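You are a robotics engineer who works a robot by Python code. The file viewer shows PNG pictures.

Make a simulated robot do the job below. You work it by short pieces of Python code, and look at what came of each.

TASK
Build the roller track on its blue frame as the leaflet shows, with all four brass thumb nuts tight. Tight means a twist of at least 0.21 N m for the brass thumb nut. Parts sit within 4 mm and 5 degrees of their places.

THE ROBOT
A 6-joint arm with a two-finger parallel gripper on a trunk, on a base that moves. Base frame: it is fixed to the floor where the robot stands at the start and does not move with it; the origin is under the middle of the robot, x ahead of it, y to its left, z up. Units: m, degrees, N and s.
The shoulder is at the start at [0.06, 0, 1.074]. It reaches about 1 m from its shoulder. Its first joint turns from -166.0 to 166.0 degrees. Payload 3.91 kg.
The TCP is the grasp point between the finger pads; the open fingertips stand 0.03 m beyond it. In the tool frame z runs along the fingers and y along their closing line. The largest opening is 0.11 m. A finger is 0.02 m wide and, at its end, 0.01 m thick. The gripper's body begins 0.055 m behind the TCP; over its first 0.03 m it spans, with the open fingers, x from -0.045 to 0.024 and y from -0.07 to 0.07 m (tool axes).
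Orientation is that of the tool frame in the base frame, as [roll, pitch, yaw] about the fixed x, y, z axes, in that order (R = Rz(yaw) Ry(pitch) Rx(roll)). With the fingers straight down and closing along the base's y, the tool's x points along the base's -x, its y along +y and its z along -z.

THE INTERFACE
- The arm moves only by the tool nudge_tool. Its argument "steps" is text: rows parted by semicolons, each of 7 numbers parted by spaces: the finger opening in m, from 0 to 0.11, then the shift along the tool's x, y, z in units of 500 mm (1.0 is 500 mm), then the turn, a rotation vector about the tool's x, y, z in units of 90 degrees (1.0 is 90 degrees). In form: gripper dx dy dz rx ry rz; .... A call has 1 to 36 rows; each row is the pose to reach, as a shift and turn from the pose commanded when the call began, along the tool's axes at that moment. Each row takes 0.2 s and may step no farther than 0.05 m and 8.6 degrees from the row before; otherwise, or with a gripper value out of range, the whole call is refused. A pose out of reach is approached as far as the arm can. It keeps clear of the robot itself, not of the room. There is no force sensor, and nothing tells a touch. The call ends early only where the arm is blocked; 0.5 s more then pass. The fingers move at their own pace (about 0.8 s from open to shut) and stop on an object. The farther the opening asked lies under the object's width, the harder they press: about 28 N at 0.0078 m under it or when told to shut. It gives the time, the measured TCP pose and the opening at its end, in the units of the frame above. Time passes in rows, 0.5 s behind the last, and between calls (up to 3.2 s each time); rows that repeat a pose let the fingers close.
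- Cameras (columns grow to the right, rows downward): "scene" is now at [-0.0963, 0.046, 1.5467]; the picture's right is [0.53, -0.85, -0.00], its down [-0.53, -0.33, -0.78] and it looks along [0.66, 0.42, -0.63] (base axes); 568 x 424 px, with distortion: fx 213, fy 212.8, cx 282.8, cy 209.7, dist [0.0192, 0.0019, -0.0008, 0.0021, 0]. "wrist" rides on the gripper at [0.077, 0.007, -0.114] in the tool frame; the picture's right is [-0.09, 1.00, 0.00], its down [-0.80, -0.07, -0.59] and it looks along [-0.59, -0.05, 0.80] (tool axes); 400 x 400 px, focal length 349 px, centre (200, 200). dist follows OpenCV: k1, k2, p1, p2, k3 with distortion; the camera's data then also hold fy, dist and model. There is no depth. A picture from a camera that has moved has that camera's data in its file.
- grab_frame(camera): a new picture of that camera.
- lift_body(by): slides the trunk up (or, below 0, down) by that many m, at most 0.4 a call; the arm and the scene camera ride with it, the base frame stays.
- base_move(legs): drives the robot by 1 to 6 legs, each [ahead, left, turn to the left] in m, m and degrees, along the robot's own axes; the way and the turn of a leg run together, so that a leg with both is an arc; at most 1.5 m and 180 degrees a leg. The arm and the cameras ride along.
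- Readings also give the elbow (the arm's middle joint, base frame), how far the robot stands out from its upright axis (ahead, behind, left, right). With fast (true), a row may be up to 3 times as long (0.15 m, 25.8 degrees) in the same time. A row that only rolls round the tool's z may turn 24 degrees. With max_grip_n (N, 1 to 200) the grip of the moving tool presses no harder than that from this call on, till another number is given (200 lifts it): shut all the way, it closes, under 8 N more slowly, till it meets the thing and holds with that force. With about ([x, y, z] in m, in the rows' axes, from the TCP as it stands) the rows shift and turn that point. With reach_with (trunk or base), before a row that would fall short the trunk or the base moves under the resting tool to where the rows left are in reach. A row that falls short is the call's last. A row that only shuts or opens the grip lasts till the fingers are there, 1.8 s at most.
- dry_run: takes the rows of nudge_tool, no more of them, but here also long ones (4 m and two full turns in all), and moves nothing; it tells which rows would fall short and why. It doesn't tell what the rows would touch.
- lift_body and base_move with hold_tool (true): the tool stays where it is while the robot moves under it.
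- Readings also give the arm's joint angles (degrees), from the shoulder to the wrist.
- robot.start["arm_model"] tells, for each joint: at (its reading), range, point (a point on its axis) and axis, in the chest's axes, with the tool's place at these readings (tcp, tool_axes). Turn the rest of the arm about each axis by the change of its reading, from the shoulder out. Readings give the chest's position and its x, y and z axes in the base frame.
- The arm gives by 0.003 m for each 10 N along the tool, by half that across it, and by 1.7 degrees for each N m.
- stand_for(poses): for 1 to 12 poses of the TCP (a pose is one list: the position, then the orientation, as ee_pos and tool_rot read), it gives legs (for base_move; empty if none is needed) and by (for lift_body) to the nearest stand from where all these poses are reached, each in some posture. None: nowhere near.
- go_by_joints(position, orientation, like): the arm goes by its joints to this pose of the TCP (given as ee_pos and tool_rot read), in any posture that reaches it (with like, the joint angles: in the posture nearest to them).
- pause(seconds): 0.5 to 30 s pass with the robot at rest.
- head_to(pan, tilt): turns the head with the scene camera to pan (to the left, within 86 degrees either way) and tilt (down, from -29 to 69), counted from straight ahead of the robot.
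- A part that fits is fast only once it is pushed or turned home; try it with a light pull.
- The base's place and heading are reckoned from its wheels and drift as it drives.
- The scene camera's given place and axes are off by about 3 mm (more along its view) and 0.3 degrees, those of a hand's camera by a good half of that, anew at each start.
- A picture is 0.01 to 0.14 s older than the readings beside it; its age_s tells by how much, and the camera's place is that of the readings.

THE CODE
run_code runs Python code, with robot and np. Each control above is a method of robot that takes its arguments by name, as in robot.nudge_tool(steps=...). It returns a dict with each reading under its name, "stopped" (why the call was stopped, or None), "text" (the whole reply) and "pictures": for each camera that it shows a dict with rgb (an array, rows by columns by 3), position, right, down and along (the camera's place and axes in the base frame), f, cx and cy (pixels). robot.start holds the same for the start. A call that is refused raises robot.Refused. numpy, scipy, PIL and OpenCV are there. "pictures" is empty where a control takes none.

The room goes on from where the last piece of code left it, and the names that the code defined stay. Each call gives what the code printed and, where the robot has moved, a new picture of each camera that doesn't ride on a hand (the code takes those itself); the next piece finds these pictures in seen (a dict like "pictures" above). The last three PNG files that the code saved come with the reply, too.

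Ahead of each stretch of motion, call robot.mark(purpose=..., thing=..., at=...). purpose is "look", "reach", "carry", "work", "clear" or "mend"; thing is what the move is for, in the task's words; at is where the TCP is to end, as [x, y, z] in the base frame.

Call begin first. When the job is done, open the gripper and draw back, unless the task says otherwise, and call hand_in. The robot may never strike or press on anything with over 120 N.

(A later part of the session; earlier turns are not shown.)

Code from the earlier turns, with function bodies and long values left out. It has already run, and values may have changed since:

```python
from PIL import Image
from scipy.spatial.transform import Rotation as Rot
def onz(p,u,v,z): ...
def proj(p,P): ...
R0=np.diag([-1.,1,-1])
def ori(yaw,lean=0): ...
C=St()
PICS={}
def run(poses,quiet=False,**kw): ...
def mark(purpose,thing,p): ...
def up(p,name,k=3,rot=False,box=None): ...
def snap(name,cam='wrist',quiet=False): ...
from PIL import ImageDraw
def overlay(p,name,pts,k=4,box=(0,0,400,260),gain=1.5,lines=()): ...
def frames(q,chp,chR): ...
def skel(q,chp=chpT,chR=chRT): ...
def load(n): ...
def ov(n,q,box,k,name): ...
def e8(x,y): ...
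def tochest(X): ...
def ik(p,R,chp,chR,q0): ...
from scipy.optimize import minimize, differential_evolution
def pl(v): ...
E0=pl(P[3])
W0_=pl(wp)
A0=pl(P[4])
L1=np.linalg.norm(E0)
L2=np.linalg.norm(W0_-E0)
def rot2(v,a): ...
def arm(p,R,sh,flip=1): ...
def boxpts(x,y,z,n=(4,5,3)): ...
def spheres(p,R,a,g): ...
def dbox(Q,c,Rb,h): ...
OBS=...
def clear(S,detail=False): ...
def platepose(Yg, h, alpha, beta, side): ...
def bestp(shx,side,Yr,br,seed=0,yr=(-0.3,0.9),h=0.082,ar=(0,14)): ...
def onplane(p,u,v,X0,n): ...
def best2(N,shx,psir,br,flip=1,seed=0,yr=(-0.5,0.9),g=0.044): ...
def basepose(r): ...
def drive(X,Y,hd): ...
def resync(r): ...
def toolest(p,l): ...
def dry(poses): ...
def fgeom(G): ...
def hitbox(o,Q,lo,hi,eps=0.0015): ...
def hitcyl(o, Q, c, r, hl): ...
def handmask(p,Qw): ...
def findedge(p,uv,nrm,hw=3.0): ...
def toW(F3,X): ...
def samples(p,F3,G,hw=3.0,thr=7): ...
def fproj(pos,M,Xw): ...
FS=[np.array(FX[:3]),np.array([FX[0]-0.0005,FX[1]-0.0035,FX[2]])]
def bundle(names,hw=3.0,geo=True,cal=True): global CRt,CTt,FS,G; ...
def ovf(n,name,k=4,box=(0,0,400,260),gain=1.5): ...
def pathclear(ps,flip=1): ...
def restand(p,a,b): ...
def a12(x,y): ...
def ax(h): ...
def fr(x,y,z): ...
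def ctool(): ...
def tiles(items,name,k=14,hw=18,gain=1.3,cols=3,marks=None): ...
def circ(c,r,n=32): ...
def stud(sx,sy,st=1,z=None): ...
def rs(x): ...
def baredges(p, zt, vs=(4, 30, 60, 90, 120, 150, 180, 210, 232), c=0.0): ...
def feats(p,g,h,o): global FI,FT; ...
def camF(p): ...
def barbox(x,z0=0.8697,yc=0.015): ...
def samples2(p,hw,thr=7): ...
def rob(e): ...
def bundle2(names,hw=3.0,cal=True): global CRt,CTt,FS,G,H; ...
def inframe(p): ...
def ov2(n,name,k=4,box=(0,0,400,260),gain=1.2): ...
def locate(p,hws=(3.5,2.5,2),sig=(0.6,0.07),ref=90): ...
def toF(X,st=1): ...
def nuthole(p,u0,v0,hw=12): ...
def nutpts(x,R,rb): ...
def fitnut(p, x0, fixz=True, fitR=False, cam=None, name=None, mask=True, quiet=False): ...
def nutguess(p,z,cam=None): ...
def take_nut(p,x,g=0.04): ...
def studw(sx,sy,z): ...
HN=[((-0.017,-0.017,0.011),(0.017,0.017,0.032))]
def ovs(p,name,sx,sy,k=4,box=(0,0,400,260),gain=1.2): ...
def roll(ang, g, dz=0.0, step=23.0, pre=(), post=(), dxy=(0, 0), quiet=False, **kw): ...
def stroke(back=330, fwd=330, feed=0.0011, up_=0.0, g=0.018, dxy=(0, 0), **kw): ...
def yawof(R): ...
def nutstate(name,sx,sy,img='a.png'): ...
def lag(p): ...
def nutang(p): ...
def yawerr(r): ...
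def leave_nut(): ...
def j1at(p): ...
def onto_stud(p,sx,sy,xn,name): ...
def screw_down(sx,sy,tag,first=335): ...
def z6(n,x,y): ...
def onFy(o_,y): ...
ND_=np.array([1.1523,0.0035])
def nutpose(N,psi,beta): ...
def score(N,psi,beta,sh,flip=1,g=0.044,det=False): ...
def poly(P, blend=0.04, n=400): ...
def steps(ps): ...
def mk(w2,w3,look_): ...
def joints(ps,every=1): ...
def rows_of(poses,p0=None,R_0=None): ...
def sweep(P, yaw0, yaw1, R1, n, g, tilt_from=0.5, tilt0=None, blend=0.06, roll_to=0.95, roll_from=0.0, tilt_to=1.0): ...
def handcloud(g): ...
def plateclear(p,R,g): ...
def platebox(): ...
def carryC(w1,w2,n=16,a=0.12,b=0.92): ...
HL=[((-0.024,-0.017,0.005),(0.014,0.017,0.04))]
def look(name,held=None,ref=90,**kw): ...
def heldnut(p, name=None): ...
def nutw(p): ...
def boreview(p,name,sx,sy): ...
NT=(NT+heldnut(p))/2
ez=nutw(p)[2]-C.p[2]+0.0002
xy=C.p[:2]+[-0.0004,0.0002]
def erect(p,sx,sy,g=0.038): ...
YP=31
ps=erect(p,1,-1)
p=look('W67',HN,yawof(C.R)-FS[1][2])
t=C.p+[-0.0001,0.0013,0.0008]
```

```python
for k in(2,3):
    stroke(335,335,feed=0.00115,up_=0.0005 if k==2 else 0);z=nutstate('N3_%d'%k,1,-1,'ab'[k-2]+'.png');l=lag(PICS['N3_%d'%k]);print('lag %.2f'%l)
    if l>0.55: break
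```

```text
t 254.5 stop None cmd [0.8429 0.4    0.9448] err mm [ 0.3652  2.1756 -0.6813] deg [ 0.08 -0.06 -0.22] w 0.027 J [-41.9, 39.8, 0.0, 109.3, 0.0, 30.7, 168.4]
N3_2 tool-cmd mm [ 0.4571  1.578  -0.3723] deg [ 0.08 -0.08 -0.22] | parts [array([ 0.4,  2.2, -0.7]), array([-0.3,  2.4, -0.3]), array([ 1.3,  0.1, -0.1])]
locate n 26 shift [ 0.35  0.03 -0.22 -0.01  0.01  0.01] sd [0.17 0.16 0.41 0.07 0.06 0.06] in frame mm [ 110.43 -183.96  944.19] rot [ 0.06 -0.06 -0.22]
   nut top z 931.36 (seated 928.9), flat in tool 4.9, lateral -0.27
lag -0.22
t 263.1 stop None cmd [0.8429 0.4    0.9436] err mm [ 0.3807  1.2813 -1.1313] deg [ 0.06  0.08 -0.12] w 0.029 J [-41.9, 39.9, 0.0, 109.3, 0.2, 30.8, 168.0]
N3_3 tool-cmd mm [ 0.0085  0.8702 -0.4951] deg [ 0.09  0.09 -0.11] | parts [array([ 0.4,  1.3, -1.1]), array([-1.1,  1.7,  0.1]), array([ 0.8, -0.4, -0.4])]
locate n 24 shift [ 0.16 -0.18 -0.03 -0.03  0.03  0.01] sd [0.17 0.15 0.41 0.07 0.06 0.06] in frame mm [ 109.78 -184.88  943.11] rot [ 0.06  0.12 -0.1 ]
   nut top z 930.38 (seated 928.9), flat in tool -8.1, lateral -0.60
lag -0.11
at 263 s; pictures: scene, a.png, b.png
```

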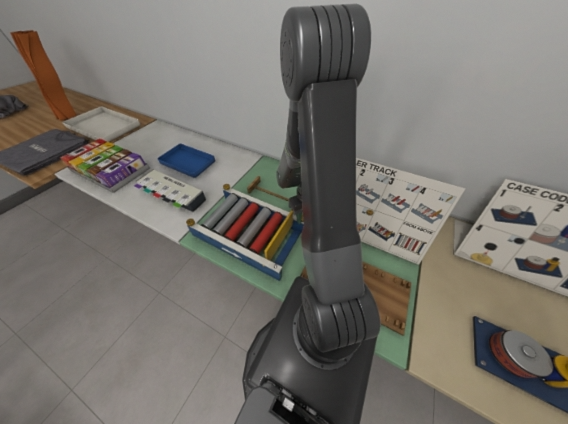

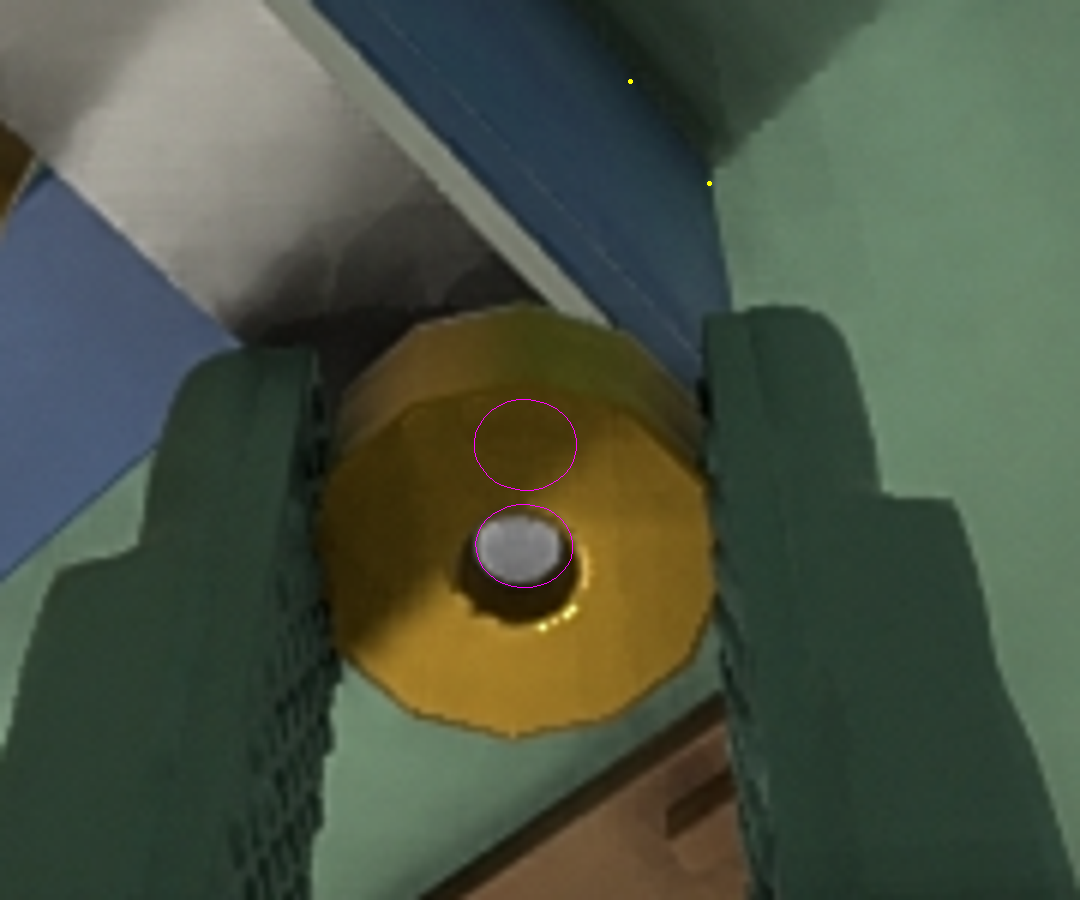

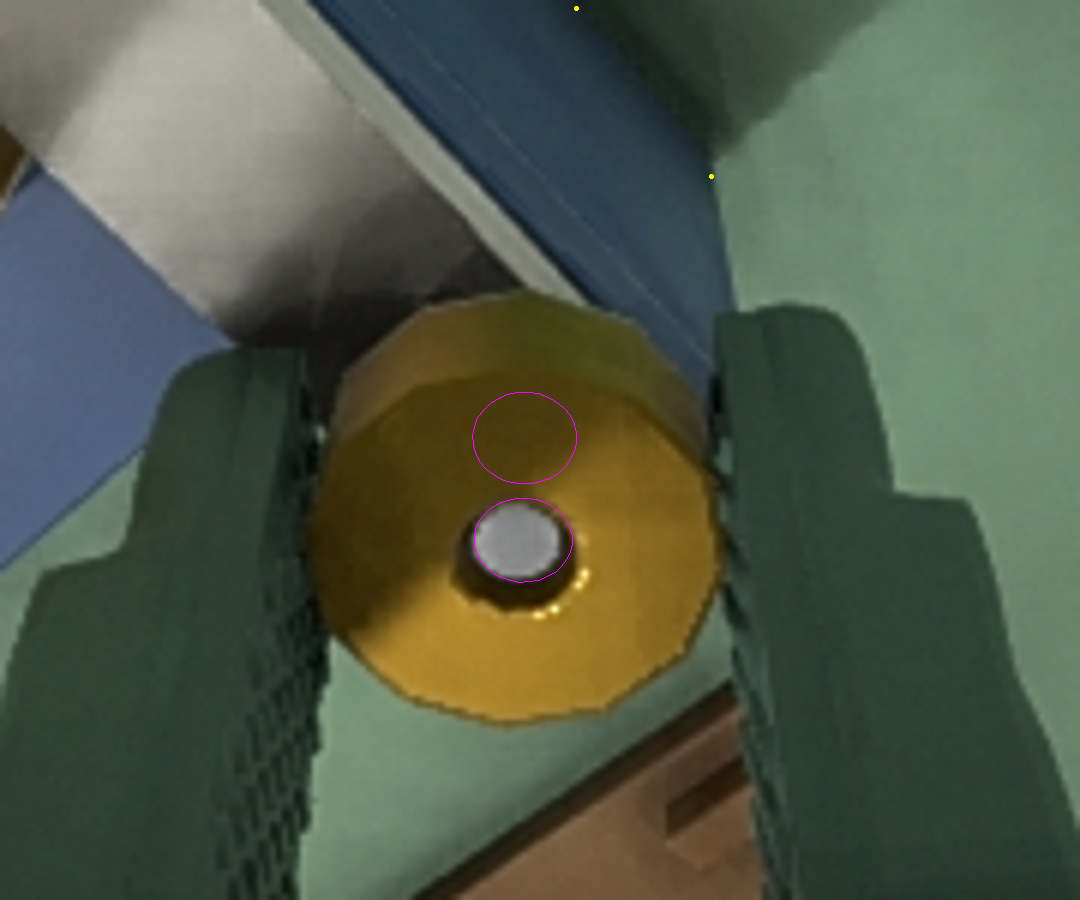

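```python
def boretiles(keys,name,k=12,hw=15):
    ims=[]
    for kk in keys:
        p=PICS[kk];x=fitnut(p,np.r_[0,0,0.0134],quiet=True);uv=proj(ctool(),x[:3])[0]
        a=Image.fromarray(np.clip(p['rgb'].astype(float)*1.5,0,255).astype(np.uint8))
        im=a.transform((2*hw*k,2*hw*k),Image.AFFINE,(1/k,0,uv[0]-hw,0,1/k,uv[1]-hw),Image.BICUBIC);d=ImageDraw.Draw(im);d.text((4,4),kk,fill=(255,255,255))
        for y in(0,2,4,6): d.line([(0,(hw+y)*k),(40,(hw+y)*k)],fill=(255,0,255));d.line([(2*hw*k-40,(hw+y)*k),(2*hw*k,(hw+y)*k)],fill=(255,0,255))
        d.line([(0,(hw+4)*k),(2*hw*k,(hw+4)*k)],fill=(0,255,255));ims.append(im)
    c=4;W=Image.new('RGB',(c*2*hw*k,-(-len(ims)//c)*2*hw*k))
    for i,im in enumerate(ims): W.paste(im,((i%c)*2*hw*k,(i//c)*2*hw*k))
    W.save(name)
boretiles(['W51','W52','W53','W56','N2_2','N2_3','N2_4','N2_5','N3_1','N3_2','N3_3'],'a.png')
```

```text
at 263 s; pictures: a.png
```

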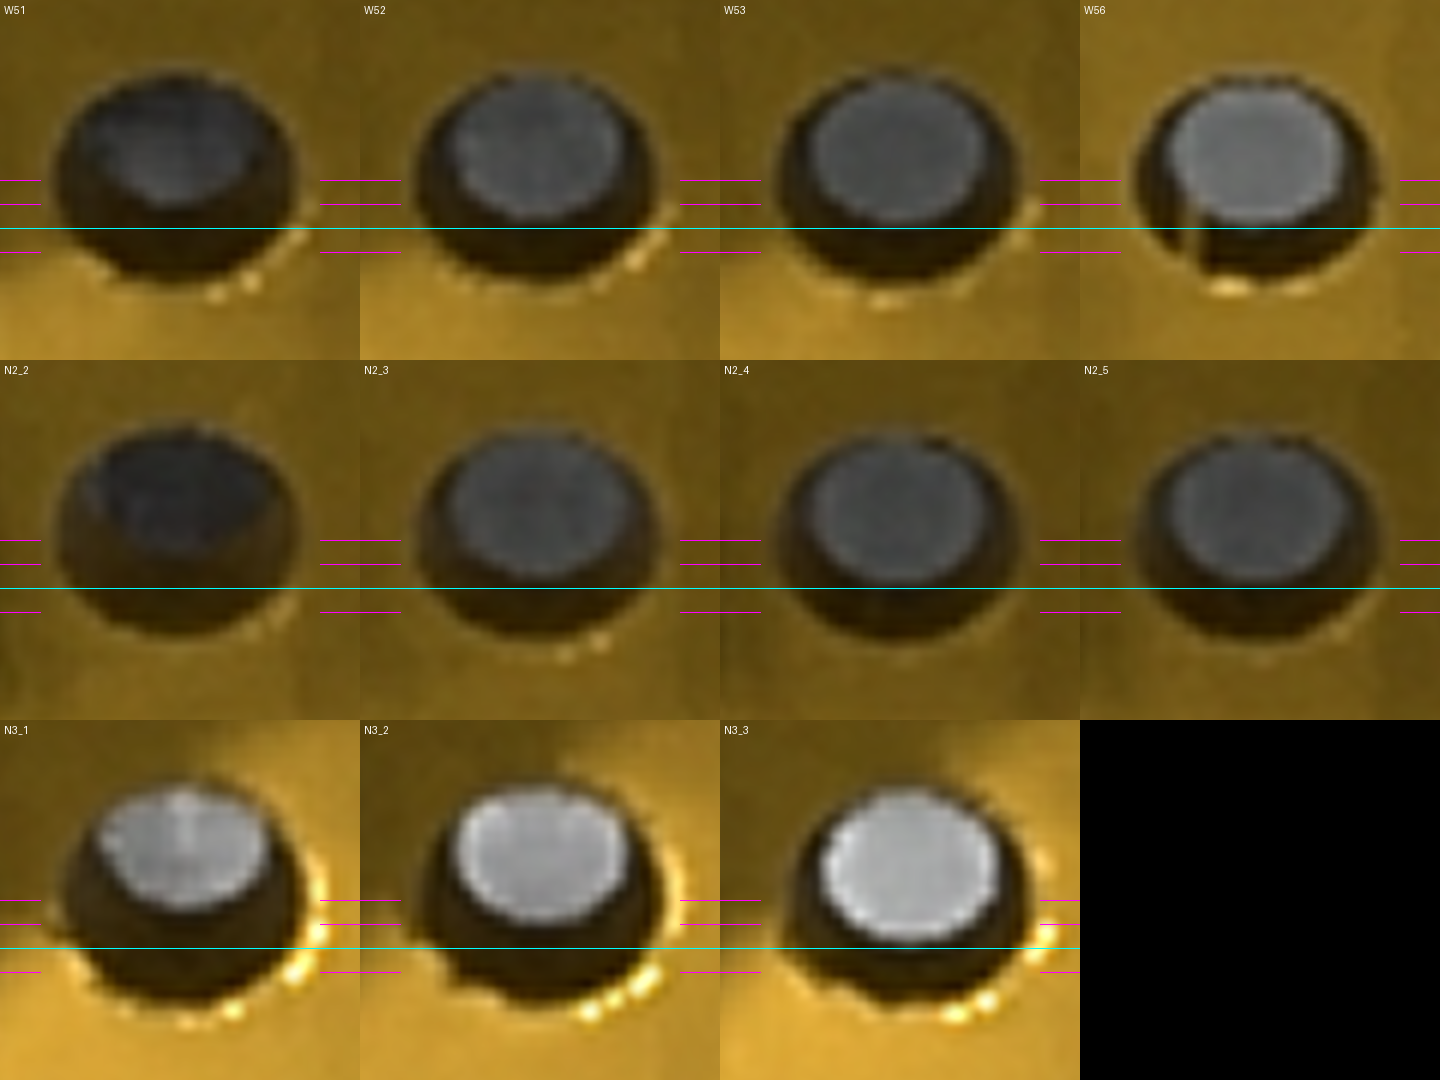

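```python
stroke(190,160,feed=0.0003);z=nutstate('N3_4',1,-1,None);l=lag(PICS['N3_4']);print('lag %.2f'%l,nutang(PICS['N3_4']))
boretiles(['W53','N2_5','N3_3','N3_4'],'a.png')
```

```text
t 268.6 stop None cmd [0.8429 0.4    0.9433] err mm [ 0.5141  1.3283 -1.0313] deg [0.21 0.08 0.38] w 0.029 J [-41.8, 40.0, 0.0, 109.3, 0.3, 30.7, 137.5]
N3_4 tool-cmd mm [ 0.105   0.8546 -1.0318] deg [0.11 0.09 0.32] | parts [array([ 0.5,  1.3, -1. ]), array([-1. ,  1.5, -0.3]), array([ 0.9, -0.3, -1.7])]
locate n 8 shift [-0.23 -0.31  0.12 -0.01  0.01  0.  ] sd [0.19 0.41 0.58 0.07 0.07 0.07] in frame mm [ 109.49 -185.02  942.42] rot [0.1  0.1  0.32]
   nut top z 929.49 (seated 928.9), flat in tool 13.4, lateral -0.24
lag 0.32 (np.float64(13.972096558606001), np.float64(10.695328191510754))
at 269 s; pictures: scene, a.png
```

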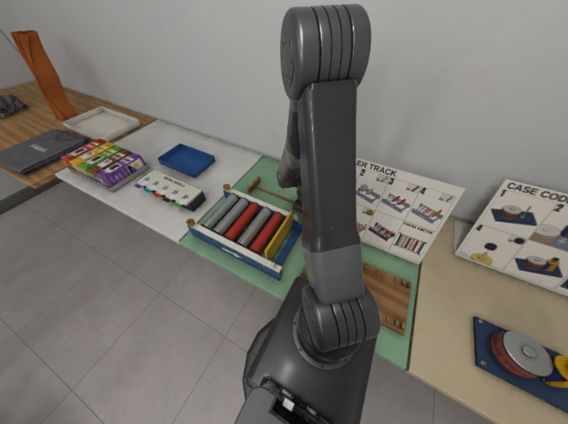

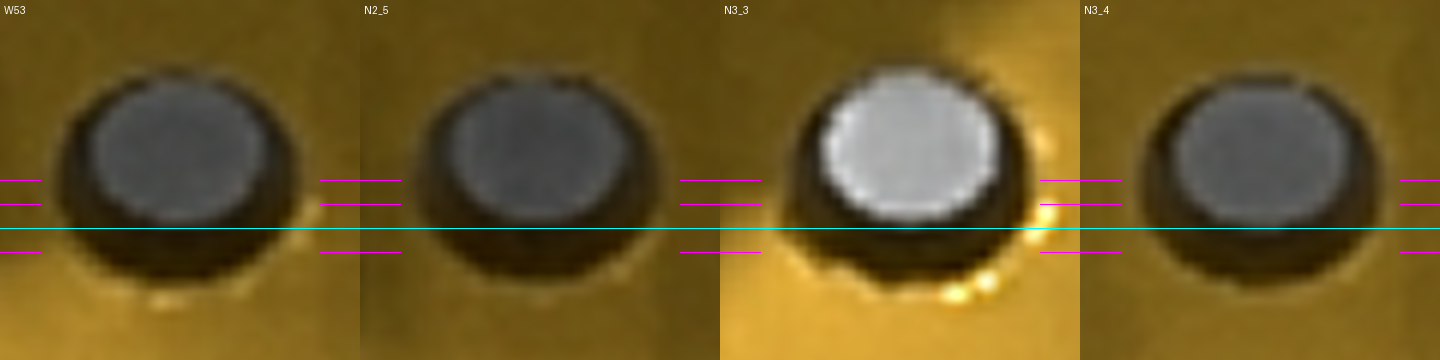

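```python
roll(18,0.018,step=10);z=nutstate('N3_5',1,-1,'a.png');l=lag(PICS['N3_5']);print('lag %.2f'%l,nutang(PICS['N3_4']),nutang(PICS['N3_5']))
```

```text
t 269.4 stop None cmd [0.8429 0.4    0.9433] err mm [ 0.5102  1.5519 -1.0313] deg [-0.14  0.17 -0.32] w 0.0275 J [-41.9, 40.0, 0.0, 109.3, 0.1, 30.8, 156.3]
N3_5 tool-cmd mm [ 0.4409  1.232  -0.7742] deg [-0.08  0.13 -0.32] | parts [array([ 0.5,  1.6, -1. ]), array([-1.4,  1.8, -0.1]), array([ 2.3,  0.4, -1.1])]
locate n 13 shift [-0.41 -0.42  0.22 -0.01  0.01  0.02] sd [0.19 0.15 0.46 0.07 0.07 0.07] in frame mm [ 109.64 -184.75  942.78] rot [-0.09  0.14 -0.3 ]
   nut top z 930.07 (seated 928.9), flat in tool -7.2, lateral -0.21
lag -0.32 (np.float64(13.972096558606001), np.float64(10.695328191510754)) (np.float64(-7.17582198578517), np.float64(13.220713113658263))
at 269 s; pictures: scene, a.png
```

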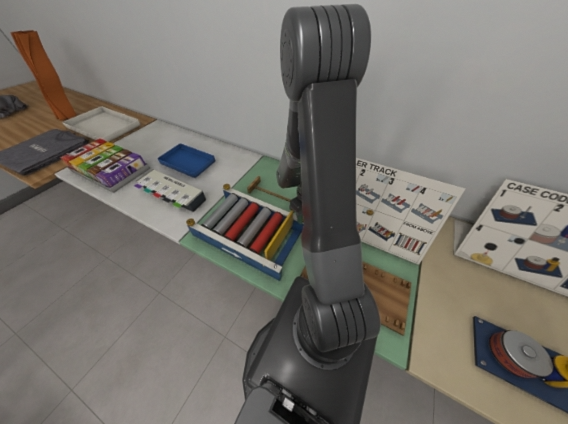

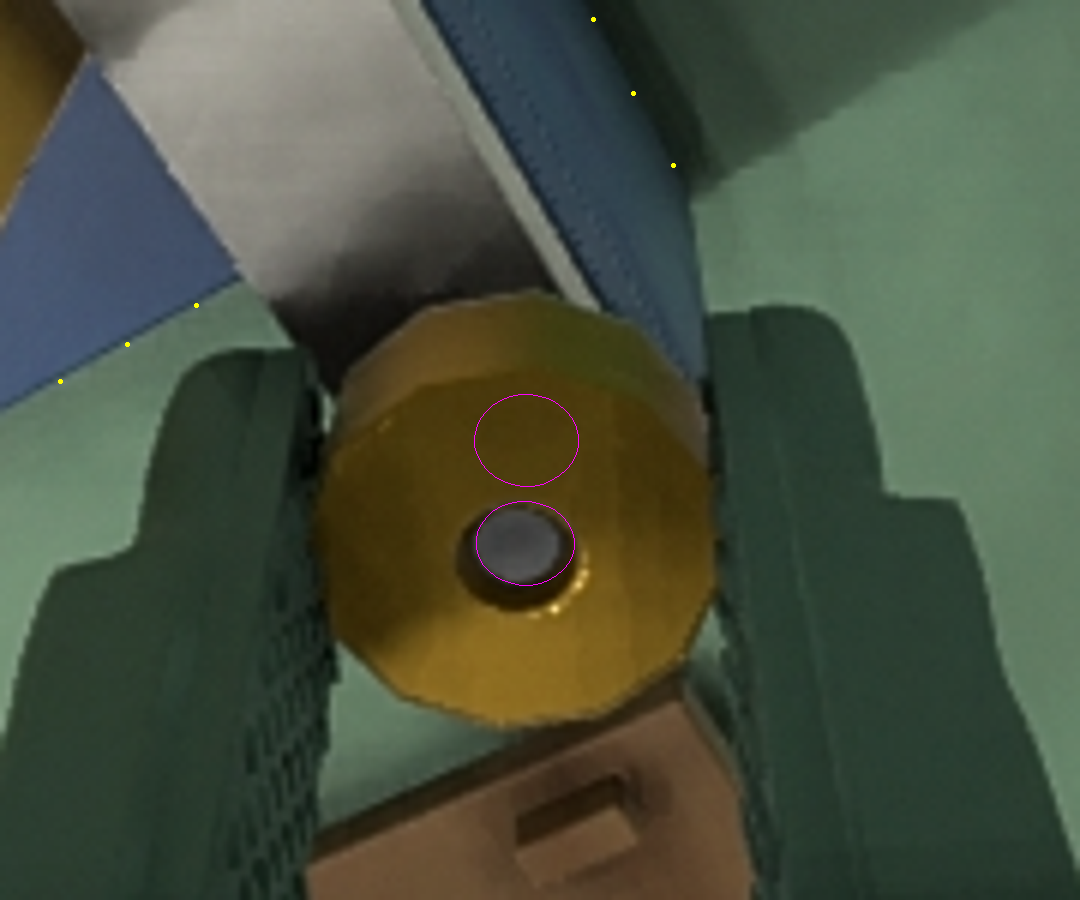

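```python
roll(9,0.018,step=5);z=nutstate('N3_6',1,-1,None);l=lag(PICS['N3_6']);print('lag %.2f'%l,nutang(PICS['N3_6']))
s=snap('S68','scene');up(s,'a.png',4,box=(380,180,568,424))
```

```text
t 270.1 stop None cmd [0.8429 0.4    0.9433] err mm [-1.3453  0.2226  0.0687] deg [-0.12  0.19  0.58] w 0.0275 J [-41.9, 40.0, 0.0, 109.2, 0.1, 30.9, 164.5]
N3_6 tool-cmd mm [ 0.1274  1.1017 -0.2308] deg [-0.06  0.17  0.52] | parts [array([-1.3,  0.2,  0.1]), array([-0.9,  2.2,  0.1]), array([ 2.7,  0.9, -0.8])]
locate n 22 shift [ 0.31  0.16 -0.24 -0.02  0.03 -0.02] sd [0.16 0.15 0.37 0.07 0.06 0.07] in frame mm [ 110.06 -184.31  942.86] rot [-0.08  0.2   0.5 ]
   nut top z 929.60 (seated 928.9), flat in tool -9.9, lateral -0.30
lag 0.52 (np.float64(-6.673135137680539), np.float64(4.515775338159784))
at 270 s; pictures: scene, a.png
```

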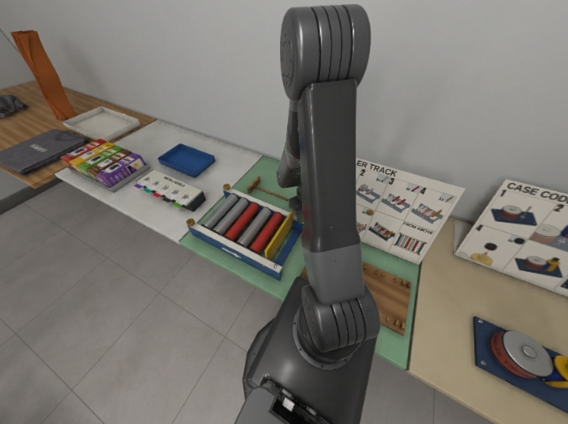

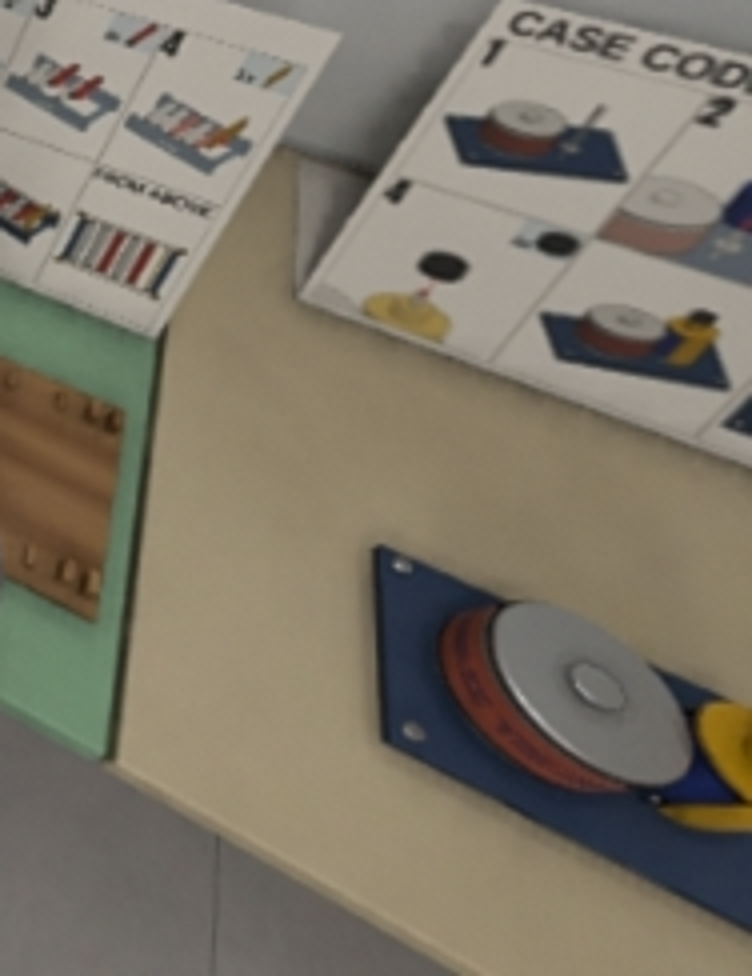

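```python
roll(5,0.018,step=5);z=nutstate('N3_7',1,-1,'a.png');l=lag(PICS['N3_7']);print('lag %.2f'%l,nutang(PICS['N3_7']))
for uv,zz in(((380+383/4,180+742/4),0.8363),((380+383/4,180+742/4),0.846),((380+376/4,180+547/4),0.846),((380+751/4,180+932/4),0.8363),((380+108/4,180+765/4),0.8363),((380+465/4,180+974/4),0.8363),((380+500/4,180+755/4),0.846),((380+560/4,180+785/4),0.846),((380+700/4,180+830/4),0.87),((380+597/4,180+688/4),0.90),((380+300/4,180+298/4),0.8363)):
    print(uv,zz,onz(s,*uv,zz))
```

```text
t 270.6 stop None cmd [0.8429 0.4    0.9433] err mm [-1.2551  0.1795  0.1687] deg [-0.1   0.2   0.68] w 0.0275 J [-41.9, 40.0, 0.0, 109.2, 0.2, 30.9, 169.2]
N3_7 tool-cmd mm [ 0.0418  1.0812 -0.4063] deg [-0.08  0.18  0.71] | parts [array([-1.3,  0.2,  0.2]), array([-1. ,  2.3, -0.2]), array([ 2.4,  0.7, -1.2])]
locate n 20 shift [ 0.45  0.1  -0.04 -0.02  0.02  0.02] sd [0.19 0.16 0.41 0.07 0.07 0.06] in frame mm [ 110.11 -184.39  942.88] rot [-0.09  0.19  0.73]
   nut top z 930.08 (seated 928.9), flat in tool 12.5, lateral -0.37
lag 0.71 (np.float64(12.495189234683064), np.float64(10.575754556541966))
(475.75, 365.5) 0.8363 [ 0.6647 -0.2117  0.8363]
(475.75, 365.5) 0.846 [ 0.6607 -0.206   0.846 ]
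(474.0, 316.75) 0.846 [ 0.7996 -0.2067  0.846 ]
(567.75, 413.0) 0.8363 [ 0.6661 -0.3944  0.8363]
(407.0, 371.25) 0.8363 [ 0.5584 -0.0506  0.8363]
(496.25, 423.5) 0.8363 [ 0.5583 -0.247   0.8363]
(505.0, 368.75) 0.846 [ 0.6909 -0.272   0.846 ]
(520.0, 376.25) 0.846 [ 0.6911 -0.3031  0.846 ]
(555.0, 387.5) 0.87 [ 0.6956 -0.3538  0.87  ]
(529.25, 352.0) 0.9 [ 0.7388 -0.292   0.9   ]
(455.0, 254.5) 0.8363 [ 1.0227 -0.1574  0.8363]
at 271 s; pictures: scene, a.png
```

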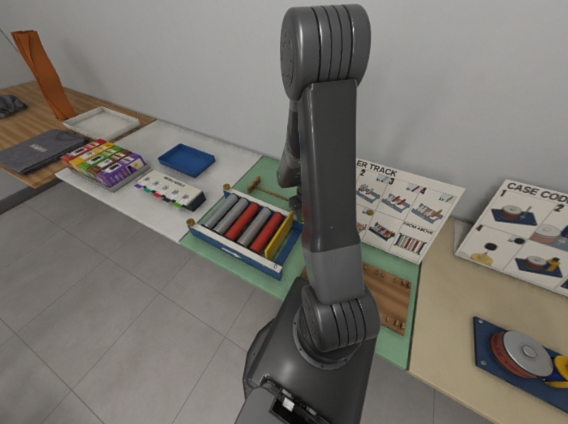

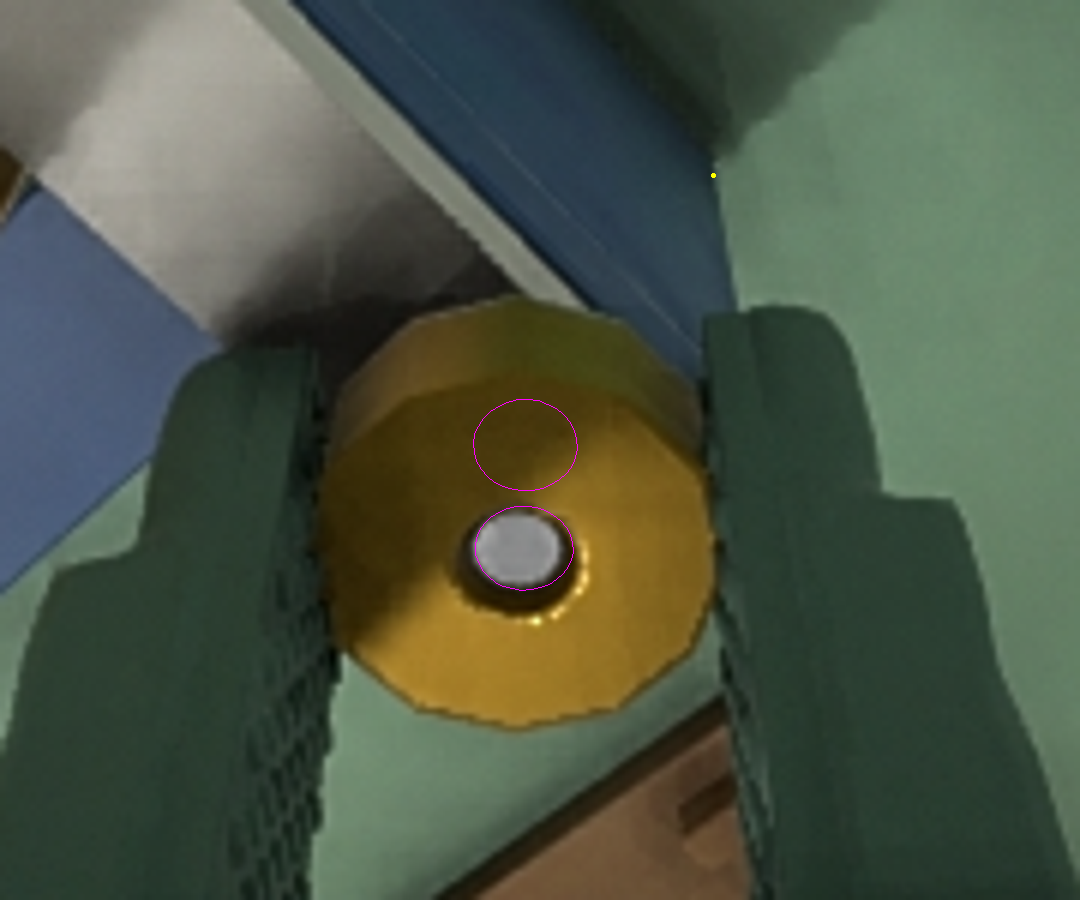

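```python
def scoreD(x,var,shy=None,det=False):
    sh=np.array([0.519,x[2] if shy is None else shy,1.122]);return score(ND_,x[0]+180*var,x[1]*(1-2*var),sh,det=det)
for var in(1,0):
  for shy in(0.19,0.05,-0.05,-0.12,-0.18,-0.25,-0.32):
    o=differential_evolution(lambda x:-scoreD(x,var,shy)+x[1]*2e-5,[(-20,110),(0,60)],seed=1,maxiter=25,popsize=10,polish=False)
    print(var,shy,o.x.round(1),round(-o.fun*1000),scoreD(o.x,var,shy,True))
print(C.r['text'])
```

```text
1 0.19 [40.8 55.8] 15 ('D 0.631 j4 74 j5 55', {'leaf': 16, 'cc': 16, 'g2': 16, 'table': 18})
1 0.05 [91.8 15.4] 3 ('D 0.654 j4 18 j5 59', {'leaf': 3, 'g2': 32, 'wall': 3})
1 -0.05 [95.1 19.7] 3 ('D 0.653 j4 23 j5 59', {'leaf': 3, 'cc': 38, 'g2': 36, 'wall': 3})
1 -0.12 [46.1 47. ] 20 ('D 0.574 j4 83 j5 31', {'leaf': 20, 'cc': 21, 'g2': 21, 'wall': 40, 'table': 31})
1 -0.18 [49.6 46.3] 21 ('D 0.584 j4 81 j5 29', {'leaf': 22, 'cc': 22, 'g2': 22, 'wall': 39, 'table': 32})
1 -0.25 [49.4 46.6] 21 ('D 0.594 j4 82 j5 25', {'leaf': 23, 'cc': 23, 'g2': 22, 'wall': 39, 'table': 32})
1 -0.32 [49.2 49.5] 18 ('D 0.608 j4 90 j5 21', {'leaf': 33, 'cc': 19, 'g2': 22, 'wall': 39, 'table': 27})
0 0.19 [46.1 51.7] 8 ('D 0.643 j4 65 j5 56', {'leaf': 9, 'cc': 9, 'g2': 21, 'wall': 40, 'table': 9})
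0 0.05 [91.3 15.8] 3 ('D 0.654 j4 19 j5 59', {'leaf': 3, 'cc': 23, 'g2': 26, 'wall': 3})
0 -0.05 [96.4 18.7] 3 ('D 0.654 j4 22 j5 59', {'leaf': 3, 'cc': 32, 'g2': 29, 'wall': 3})
0 -0.12 [44.8 46.8] 17 ('D 0.572 j4 84 j5 30', {'leaf': 19, 'cc': 18, 'g2': 18, 'wall': 40, 'table': 22})
0 -0.18 [44.9 46.4] 17 ('D 0.577 j4 86 j5 26', {'leaf': 19, 'cc': 18, 'g2': 18, 'wall': 40, 'table': 23})
0 -0.25 [44.8 46.8] 17 ('D 0.588 j4 88 j5 21', {'leaf': 18, 'cc': 18, 'g2': 18, 'wall': 40, 'table': 22})
0 -0.32 [45.1 50. ] 12 ('D 0.603 j4 98 j5 19', {'leaf': 32, 'cc': 13, 'g2': 19, 'wall': 40, 'table': 13})
t: 270.6
ee_pos: [0.5865, 0.7243, 0.9435]
tool_rot: [-179.9, 0.2, 78.6]
gripper_width: 0.0275
joint angles: [-41.9, 40.0, 0.0, 109.2, 0.2, 30.9, 169.2]
elbow: [0.4748, 0.6177, 1.4841]
joints allow a turn about the tool's z of: [0.0, -340.0]
trunk travel left (down, up): [-0.537, 0.003]
robot x, y, heading: [0.3333, 0.3708, 26.5]
stands out: [0.464, 0.28, 0.314, 0.28]
chest position: [0.3309, 0.3732, 1.1216]
chest axes: [[0.8976, 0.4409, -0.0007], [-0.4409, 0.8976, -0.0011], [0.0001, 0.0013, 1.0]]
head pan, tilt: [28.0, 49.9]
at 271 s; pictures: none, as the robot has not moved
```

```python
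from scipy.optimize import minimize
def handcloud2(g):
    P=[[x,sg*(g/2+t),z] for sg in(1,-1) for z in np.linspace(-0.055,0.024,6) for x in(-.01,.01) for t in(0.0145 if z<0.012 else 0.01,)]
    for z in np.linspace(-0.055,-0.115,6):
        P+=[[x,y,z] for x in np.linspace(-0.045,0.03,7) for y in(-0.059,0.059)]+[[x,y,z] for x in(-0.045,0.03) for y in np.linspace(-0.059,0.059,9)[1:-1]]
    P+=[[x,y,z] for x in np.linspace(0.04,0.1,5) for y in(-0.02,0.005,0.03) for z in np.linspace(-0.145,-0.1,4)]
    return np.array(P)
HC2=handcloud2(0.042)
def clr2(p,R,sh,det=False,skip=('frame','rest','g1')):
    a=arm(p,R,sh);S=spheres(p,R,a,0.042);S=S[S[:,3]>0];Q=HC2@R.T+p;A=np.vstack([S,np.c_[Q,np.zeros(len(Q))]])
    d={k:(dbox(A[:,:3],*o)-A[:,3]).min() for k,o in OBS.items() if k not in skip};d['wall']=(1.222-A[:,0]-A[:,3]).min()
    d['table']=(np.delete(A,np.arange(len(S),len(S)+24),0)@[0,0,1,-1]).min()-0.84;d['j5']=(a['j5']-12)*0.002;d['j4']=(150-a['j4'])*0.002
    return d if det else min(d.values())
def wayin(N,sh,x0=None,start=None,verbose=True,fixend=None):
    # x: end yaw, lean; then 3 waypoints (dx,dy,dz in cm from the grasp; yaw, lean)
    def way(x):
        e=x[:2] if fixend is None else fixend
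        pg,Rg=nutpose(N,e[0],-e[1]);W=[np.r_[pg,e[0],e[1]]]+[np.r_[pg+x[2+5*i:5+5*i]/100,x[5+5*i:7+5*i]] for i in range(3)]
        if start is not None: W.append(start)
        return np.array(W)
    def samp(W): return [W[i]+(W[i+1]-W[i])*u for i in range(len(W)-1) for u in np.linspace(0,1,6)[:-1]]
    def f(x):
        W=way(x);c=np.array([clr2(w[:3],ori(w[3],-w[4]),sh) for w in samp(W)])*1000
        L=np.linalg.norm(np.diff(W,axis=0)*[100,100,100,0.3,0.3],axis=1)
        return 2*np.log(np.exp(-c/2).sum())+0.02*L.sum()+0.002*(L**2).sum()+max(0,2.0-x[4])**2
    x0=np.array([228,46, -1.5,-1.8,3,228,46, -6,-7,8,228,46, -14,-14,12,228,40.]) if x0 is None else x0
    o=minimize(f,x0,method='L-BFGS-B',options=dict(maxiter=30,eps=0.05));W=way(o.x)
    if verbose:
        print(W.round(3));print([(lambda d:(min(d,key=d.get),round(min(d.values())*1000)))(clr2(w[:3],ori(w[3],-w[4]),sh,True)) for w in samp(W)])
    return o.x,W
import time
for shy in(-0.12,-0.2):
    t0=time.time();xw,Ww=wayin(ND_,np.array([0.519,shy,1.122]),start=np.array([0.843,0.4-0.191+shy,1.0,232,0]));print(time.time()-t0)
```

```text
[[  1.144  -0.006   0.864 227.967  45.994]
 [  1.112  -0.026   0.902 227.794  46.046]
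 [  1.079  -0.068   0.941 228.096  46.141]
 [  1.003  -0.143   0.983 228.003  39.976]
 [  0.843   0.089   1.    232.      0.   ]]
[('leaf', 17), ('g2', 21), ('g2', 22), ('cc', 16), ('cc', 9), ('cc', 6), ('cc', 5), ('leaf', 3), ('leaf', 4), ('cc', 3), ('leaf', 5), ('leaf', 11), ('ccg', 23), ('ccg', 25), ('ccg', 27), ('ccg', 27), ('leaf', 24), ('leaf', 13), ('j5', 28), ('g2', 19)]
111.88153624534607
[[  1.144  -0.006   0.864 227.966  45.993]
 [  1.111  -0.028   0.902 227.77   46.041]
 [  1.079  -0.067   0.94  228.086  46.139]
 [  1.003  -0.144   0.983 228.004  39.973]
 [  0.843   0.009   1.    232.      0.   ]]
[('leaf', 20), ('g2', 21), ('g2', 23), ('cc', 14), ('cc', 8), ('cc', 6), ('leaf', 5), ('leaf', 4), ('leaf', 4), ('cc', 4), ('leaf', 5), ('leaf', 10), ('ccg', 23), ('ccg', 25), ('ccg', 27), ('ccg', 27), ('j5', 29), ('j5', 23), ('j5', 26), ('j5', 39)]
125.99224281311035
at 271 s; pictures: none, as the robot has not moved
```

```python
def nrm(v): return v/np.linalg.norm(v,axis=-1,keepdims=True)
def armv(p,R,sh,flip=1):
    z=R[:,:,2];w5=p-0.205*z;wpp=w5.copy();a0=np.arctan2(*(W0_-E0)[::-1]);AE=A0-E0;ez=np.array([0,0,1.])
    for it in range(9):
        d=wpp-sh;rr=np.hypot(d[:,0],d[:,1]);e=np.c_[d[:,0]/rr,d[:,1]/rr,0*rr];D=np.hypot(rr,d[:,2]);Dc=np.clip(D,0.15,0.788)
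        a=np.arctan2(d[:,2],rr)+np.arccos(np.clip((L1**2+Dc**2-L2**2)/(2*L1*Dc),-1,1));Ex,Ez=L1*np.cos(a),L1*np.sin(a)
        da=np.arctan2(d[:,2]-Ez,rr-Ex)-a0;Ax=Ex+AE[0]*np.cos(da)-AE[1]*np.sin(da);Az=Ez+AE[0]*np.sin(da)+AE[1]*np.cos(da)
        A=sh+e*Ax[:,None]+ez*Az[:,None];f=nrm(wpp-A);n=nrm(np.cross(f,z)*flip);new=w5+0.065*n;wpp=new if it in(0,8) else 0.5*(wpp+new)
    left=np.c_[-e[:,1],e[:,0],0*rr]
    return dict(A=A,wp=wpp,w5=w5,f=f,n=n,D=D,j4=np.degrees(np.arccos(np.clip((n*left).sum(1),-1,1))),j5=np.degrees(np.arccos(np.clip((f*z).sum(1),-1,1))))
HC3=np.array([[x,sg*0.035,z] for sg in(1,-1) for z in(0.015,-0.02) for x in(-.01,.01)]+[[x,y,z] for z in(-0.055,-0.075,-0.095,-0.115) for x in(-0.045,-0.02,0.005,0.03) for y in(-0.059,0.059)]+[[x,y,z] for z in(-0.055,-0.085,-0.115) for x in(-0.045,0.03) for y in(-0.03,0,0.03)]+[[x,y,z] for x in(0.06,0.1) for y in(-0.02,0.03) for z in(-0.145,-0.122,-0.1)])
def clrv(p,R,sh,flip=1,det=False,keys=('leaf','cc','g2','ccg')):
    a=armv(p,R,sh,flip);z=R[:,:,2];t=np.linspace(0.4,1,8)
    S=[a['A'][:,None]+(a['wp']-a['A'])[:,None]*t[None,:,None],(a['wp']+a['f']*0.01+a['n']*0.005)[:,None],((a['w5']+a['wp'])/2)[:,None],a['w5'][:,None]+z[:,None]*np.linspace(-0.015,0.085,5)[None,:,None],np.einsum('nij,kj->nki',R,HC3)+p[:,None]]
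    S=np.concatenate(S,1).astype(np.float32);rad=np.r_[0.047-0.009*t,0.04,0.04,[0.041]*5,np.zeros(len(HC3))].astype(np.float32);d={}
    for k in keys:
        c,Rb,h=OBS[k];q=np.abs((S-c.astype(np.float32))@Rb.astype(np.float32))-h.astype(np.float32)
        d[k]=(np.sqrt((np.maximum(q,0)**2).sum(-1))+np.minimum(q.max(-1),0)-rad).min(1)
    d['wall']=(1.222-S[...,0]-rad).min(1);m=np.ones(len(rad),bool);m[15:23]=False;d['table']=(S[:,m,2]-rad[m]).min(1)-0.84
    d['j5']=np.minimum(a['j5']-12,112-a['j5'])*0.002;d['j4']=(166-a['j4'])*0.004;d['D']=0.79-a['D']
    return d if det else np.min(list(d.values()),0)
def oriv(yaw,lean): return Rot.from_euler('ZY',np.c_[yaw,-lean],degrees=True).as_matrix()@R0
print(np.abs(oriv(np.array([30.]),np.array([20.]))[0]-ori(30,20)).max())
rng=np.random.default_rng(0)
def ends(N,flip,shy,n=40000):
    yw=rng.uniform(0,360,n);ln=rng.uniform(-62,62,n);R=oriv(yw,ln);b=np.radians(abs(ln))
    p=np.c_[np.full(n,N[0]),np.full(n,N[1]),0.8385+0.008*np.cos(b)+0.01*np.sin(b)]-R[:,:,2]*0.018
    c=clrv(p,R,np.array([0.519,shy,1.122]),flip);i=np.argmax(c);d=clrv(p[i:i+1],R[i:i+1],np.array([0.519,shy,1.122]),flip,True)
    j=np.argmax(np.where(abs(ln)<25,c,-1))
    print(flip,shy,'yaw %.0f lean %.0f'%(yw[i],ln[i]),{k:int(v[0]*1000) for k,v in d.items() if v[0]<0.04},'| small lean: yaw %.0f lean %.0f c %.0f'%(yw[j],ln[j],c[j]*1000))
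t0=time.time()
for flip in(1,-1):
    for shy in(0.19,0.0,-0.15,-0.3,-0.42): ends(ND_,flip,shy,20000)
print(time.time()-t0)
```

```text
1.1102230246251565e-16
1 0.19 yaw 221 lean -56 {'leaf': 17, 'cc': 13, 'g2': 15, 'table': 14} | small lean: yaw 87 lean 13 c -2
1 0.0 yaw 222 lean -50 {'leaf': 18, 'cc': 17, 'g2': 17, 'table': 24} | small lean: yaw 96 lean 16 c 3
1 -0.15 yaw 230 lean -46 {'leaf': 20, 'cc': 21, 'g2': 22, 'wall': 39, 'table': 29, 'j5': 39} | small lean: yaw 98 lean 23 c -0
1 -0.3 yaw 231 lean -46 {'leaf': 20, 'cc': 18, 'g2': 23, 'wall': 39, 'table': 28, 'j5': 21} | small lean: yaw 100 lean 25 c -6
1 -0.42 yaw 234 lean -47 {'leaf': 13, 'cc': 12, 'g2': 25, 'wall': 38, 'table': 27, 'j5': 12} | small lean: yaw 103 lean 25 c -7
-1 0.19 yaw 236 lean -37 {'leaf': 24, 'cc': 24, 'g2': 26, 'wall': 32} | small lean: yaw 67 lean 25 c 11
-1 0.0 yaw 237 lean -34 {'leaf': 29, 'cc': 28, 'g2': 27, 'wall': 29} | small lean: yaw 239 lean -23 c 17
-1 -0.15 yaw 237 lean -32 {'leaf': 27, 'cc': 29, 'g2': 27, 'wall': 27, 'j5': 31} | small lean: yaw 56 lean 25 c 14
-1 -0.3 yaw 237 lean -36 {'leaf': 36, 'cc': 22, 'g2': 26, 'wall': 30, 'j5': 20} | small lean: yaw 259 lean -13 c 4
-1 -0.42 yaw 230 lean -51 {'leaf': 17, 'cc': 14, 'g2': 23, 'table': 21, 'j5': 16} | small lean: yaw 61 lean 18 c -2
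16.10846209526062
at 271 s; pictures: none, as the robot has not moved
```

```python
def Rtilt(W): return Rot.from_rotvec(np.c_[W[:,4],W[:,5],0*W[:,4]],degrees=True).as_matrix()@oriv(W[:,3],0*W[:,3])
def tiltof(yaw,lean): 
    y=np.radians(yaw);return np.stack([lean*np.sin(y),-lean*np.cos(y)],-1)
print(np.abs(Rtilt(np.r_[0,0,0,228,tiltof(228,-46.)][None])[0]-ori(228,-46)).max())
def endW(N,yw,ln):
    R=oriv(yw,ln);b=np.radians(abs(ln));p=np.c_[np.full(len(yw),N[0]),np.full(len(yw),N[1]),0.8388+0.008*np.cos(b)+0.01*np.sin(b)]-R[:,:,2]*0.018
    return np.c_[p,yw,tiltof(yw,ln)]
SC=np.array([0.01,0.01,0.01,4,3,3])
def cem(N,sh,start,W0,e0,flip=1,it=70,pop=120,m=6,sig=1.5,fixend=False,seed=0,wl=0.015):
    rng=np.random.default_rng(seed);K=len(W0);mu=np.r_[e0[0]/2,e0[1]/2,(np.array(W0)/SC).ravel()];Cv=np.eye(len(mu))*sig**2;u=np.linspace(0,1,m+1)[:-1]
    def ways(X):
        E=endW(N,*((X[:,0]*2,X[:,1]*2) if not fixend else (np.full(len(X),e0[0]),np.full(len(X),e0[1]))))
        return np.concatenate([E[:,None],X[:,2:].reshape(len(X),K,6)*SC,np.tile(start,(len(X),1,1))],1)
    def samp(W): return (W[:,:-1,None]+(W[:,1:]-W[:,:-1])[:,:,None]*u[None,None,:,None]).reshape(-1,6)
    def cost(X):
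        W=ways(X);S=samp(W);c=clrv(S[:,:3],Rtilt(S),sh,flip).reshape(len(X),-1)*1000;L=np.linalg.norm(np.diff(W,axis=1)/SC,axis=2)
        return 2*np.log(np.exp(-np.clip(c,-60,45)/2).sum(1))+wl*L.sum(1)+0.001*(L**2).sum(1)+np.maximum(0,0.02-(W[:,1:,2].min(1)-W[:,0,2]))*1000
    best=(1e9,mu)
    for i in range(it):
        X=rng.multivariate_normal(mu,Cv,pop);X[0]=mu;c=cost(X);o=np.argsort(c)[:pop//5];w=np.log(len(o)+.5)-np.log(np.arange(1,len(o)+1));w/=w.sum()
        if c[o[0]]<best[0]: best=(c[o[0]],X[o[0]])
        d=X[o]-mu;Cv=0.75*Cv+0.25*(d.T*w)@d+1e-4*np.eye(len(mu));mu=mu+w@d
    W=ways(best[1][None]);S=samp(W);d=clrv(S[:,:3],Rtilt(S),sh,flip,True);ks=list(d);A=np.array([d[k] for k in ks])
    print(W[0].round(3),'end',best[1][:2]*2,'cost %.1f'%best[0]);print([(ks[j],int(A[j,i]*1000)) for i,j in enumerate(A.argmin(0))]);return W[0]
shD=np.array([0.519,-0.15,1.122]);st=np.array([0.843,0.06,1.0,232,0,0])
t0=time.time()
Wa=cem(ND_,shD,st,[np.r_[1.14,-0.01,0.92,245,tiltof(245,-35.)],np.r_[1.14,-0.01,1.0,265,tiltof(265,-15.)],np.r_[1.12,-0.05,1.12,265,tiltof(265,-5.)],np.r_[0.95,-0.05,1.13,250,0,0]],(230,-46));print(time.time()-t0)
Wb=cem(ND_,shD,st,[np.r_[1.13,-0.02,0.92,245,tiltof(230,-40.)],np.r_[1.11,-0.04,0.98,275,tiltof(230,-30.)],np.r_[1.05,-0.1,1.02,275,tiltof(230,-20.)],np.r_[0.95,-0.12,1.03,250,0,0]],(230,-46));print(time.time()-t0)
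```

```text
1.1102230246251565e-16
[[  1.143  -0.006   0.864 227.7    34.538 -31.427]
 [  1.14   -0.005   0.921 236.34   40.603 -28.513]
 [  1.135  -0.033   0.959 252.257  23.792   0.047]
 [  1.136  -0.089   1.154 271.934  11.664  -0.017]
 [  0.957  -0.062   1.114 240.55   -0.677   7.622]
 [  0.843   0.06    1.    232.      0.      0.   ]] end [227.7002 -46.6958] cost -14.9
[('g2', 21), ('leaf', 22), ('leaf', 23), ('cc', 25), ('cc', 27), ('cc', 28), ('leaf', 29), ('leaf', 27), ('cc', 26), ('leaf', 26), ('leaf', 26), ('wall', 24), ('wall', 21), ('leaf', 21), ('leaf', 20), ('wall', 23), ('wall', 25), ('wall', 26), ('wall', 25), ('leaf', 42), ('leaf', 36), ('leaf', 35), ('leaf', 27), ('leaf', 41), ('leaf', 61), ('leaf', 63), ('g2', 65), ('g2', 50), ('g2', 28), ('g2', 31)]
19.759194374084473
[[  1.143  -0.006   0.864 227.408  34.43  -31.651]
 [  1.159  -0.019   0.908 244.413  34.043 -33.243]
 [  1.131  -0.049   0.988 285.238  24.127  -0.013]
 [  1.063  -0.108   1.079 284.36   10.128  -9.341]
 [  0.955  -0.09    1.034 264.894   6.251  -7.8  ]
 [  0.843   0.06    1.    232.      0.      0.   ]] end [227.4076 -46.7676] cost -15.4
[('g2', 21), ('leaf', 22), ('leaf', 23), ('leaf', 24), ('cc', 25), ('cc', 24), ('cc', 24), ('cc', 24), ('leaf', 23), ('leaf', 22), ('leaf', 22), ('cc', 24), ('wall', 22), ('cc', 22), ('leaf', 25), ('leaf', 27), ('leaf', 30), ('leaf', 40), ('leaf', 55), ('leaf', 46), ('leaf', 42), ('leaf', 34), ('leaf', 35), ('leaf', 37), ('leaf', 40), ('leaf', 35), ('leaf', 44), ('g2', 49), ('g2', 30), ('g2', 33)]
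39.16430330276489
at 271 s; pictures: none, as the robot has not moved
```

```python
for k in('S0','S1','S2'): print(k,PICS[k]['position'],PICS[k]['along'])
def rect(x0,x1,y0,y1,z):
    t=np.linspace(0,1,12)[:,None];P=np.array([[x0,y0,z],[x1,y0,z],[x1,y1,z],[x0,y1,z],[x0,y0,z]]);return np.vstack([P[i]+(P[i+1]-P[i])*t for i in range(4)])
for k,n in(('S0','a.png'),('S1','b.png')):
    overlay(PICS[k],n,[],2,(0,0,568,424),1.3,[rect(0.18,0.74,-0.44,0.1,0)])
```

```text
S0 [-0.067   0.0831  1.5467] [ 0.7739  0.0902 -0.6268]
S1 [0.219  0.5234 1.5334] [ 0.6642  0.0785 -0.7434]
S2 [0.2187 0.5236 1.5334] [ 0.6643  0.0784 -0.7433]
at 271 s; pictures: a.png, b.png
```

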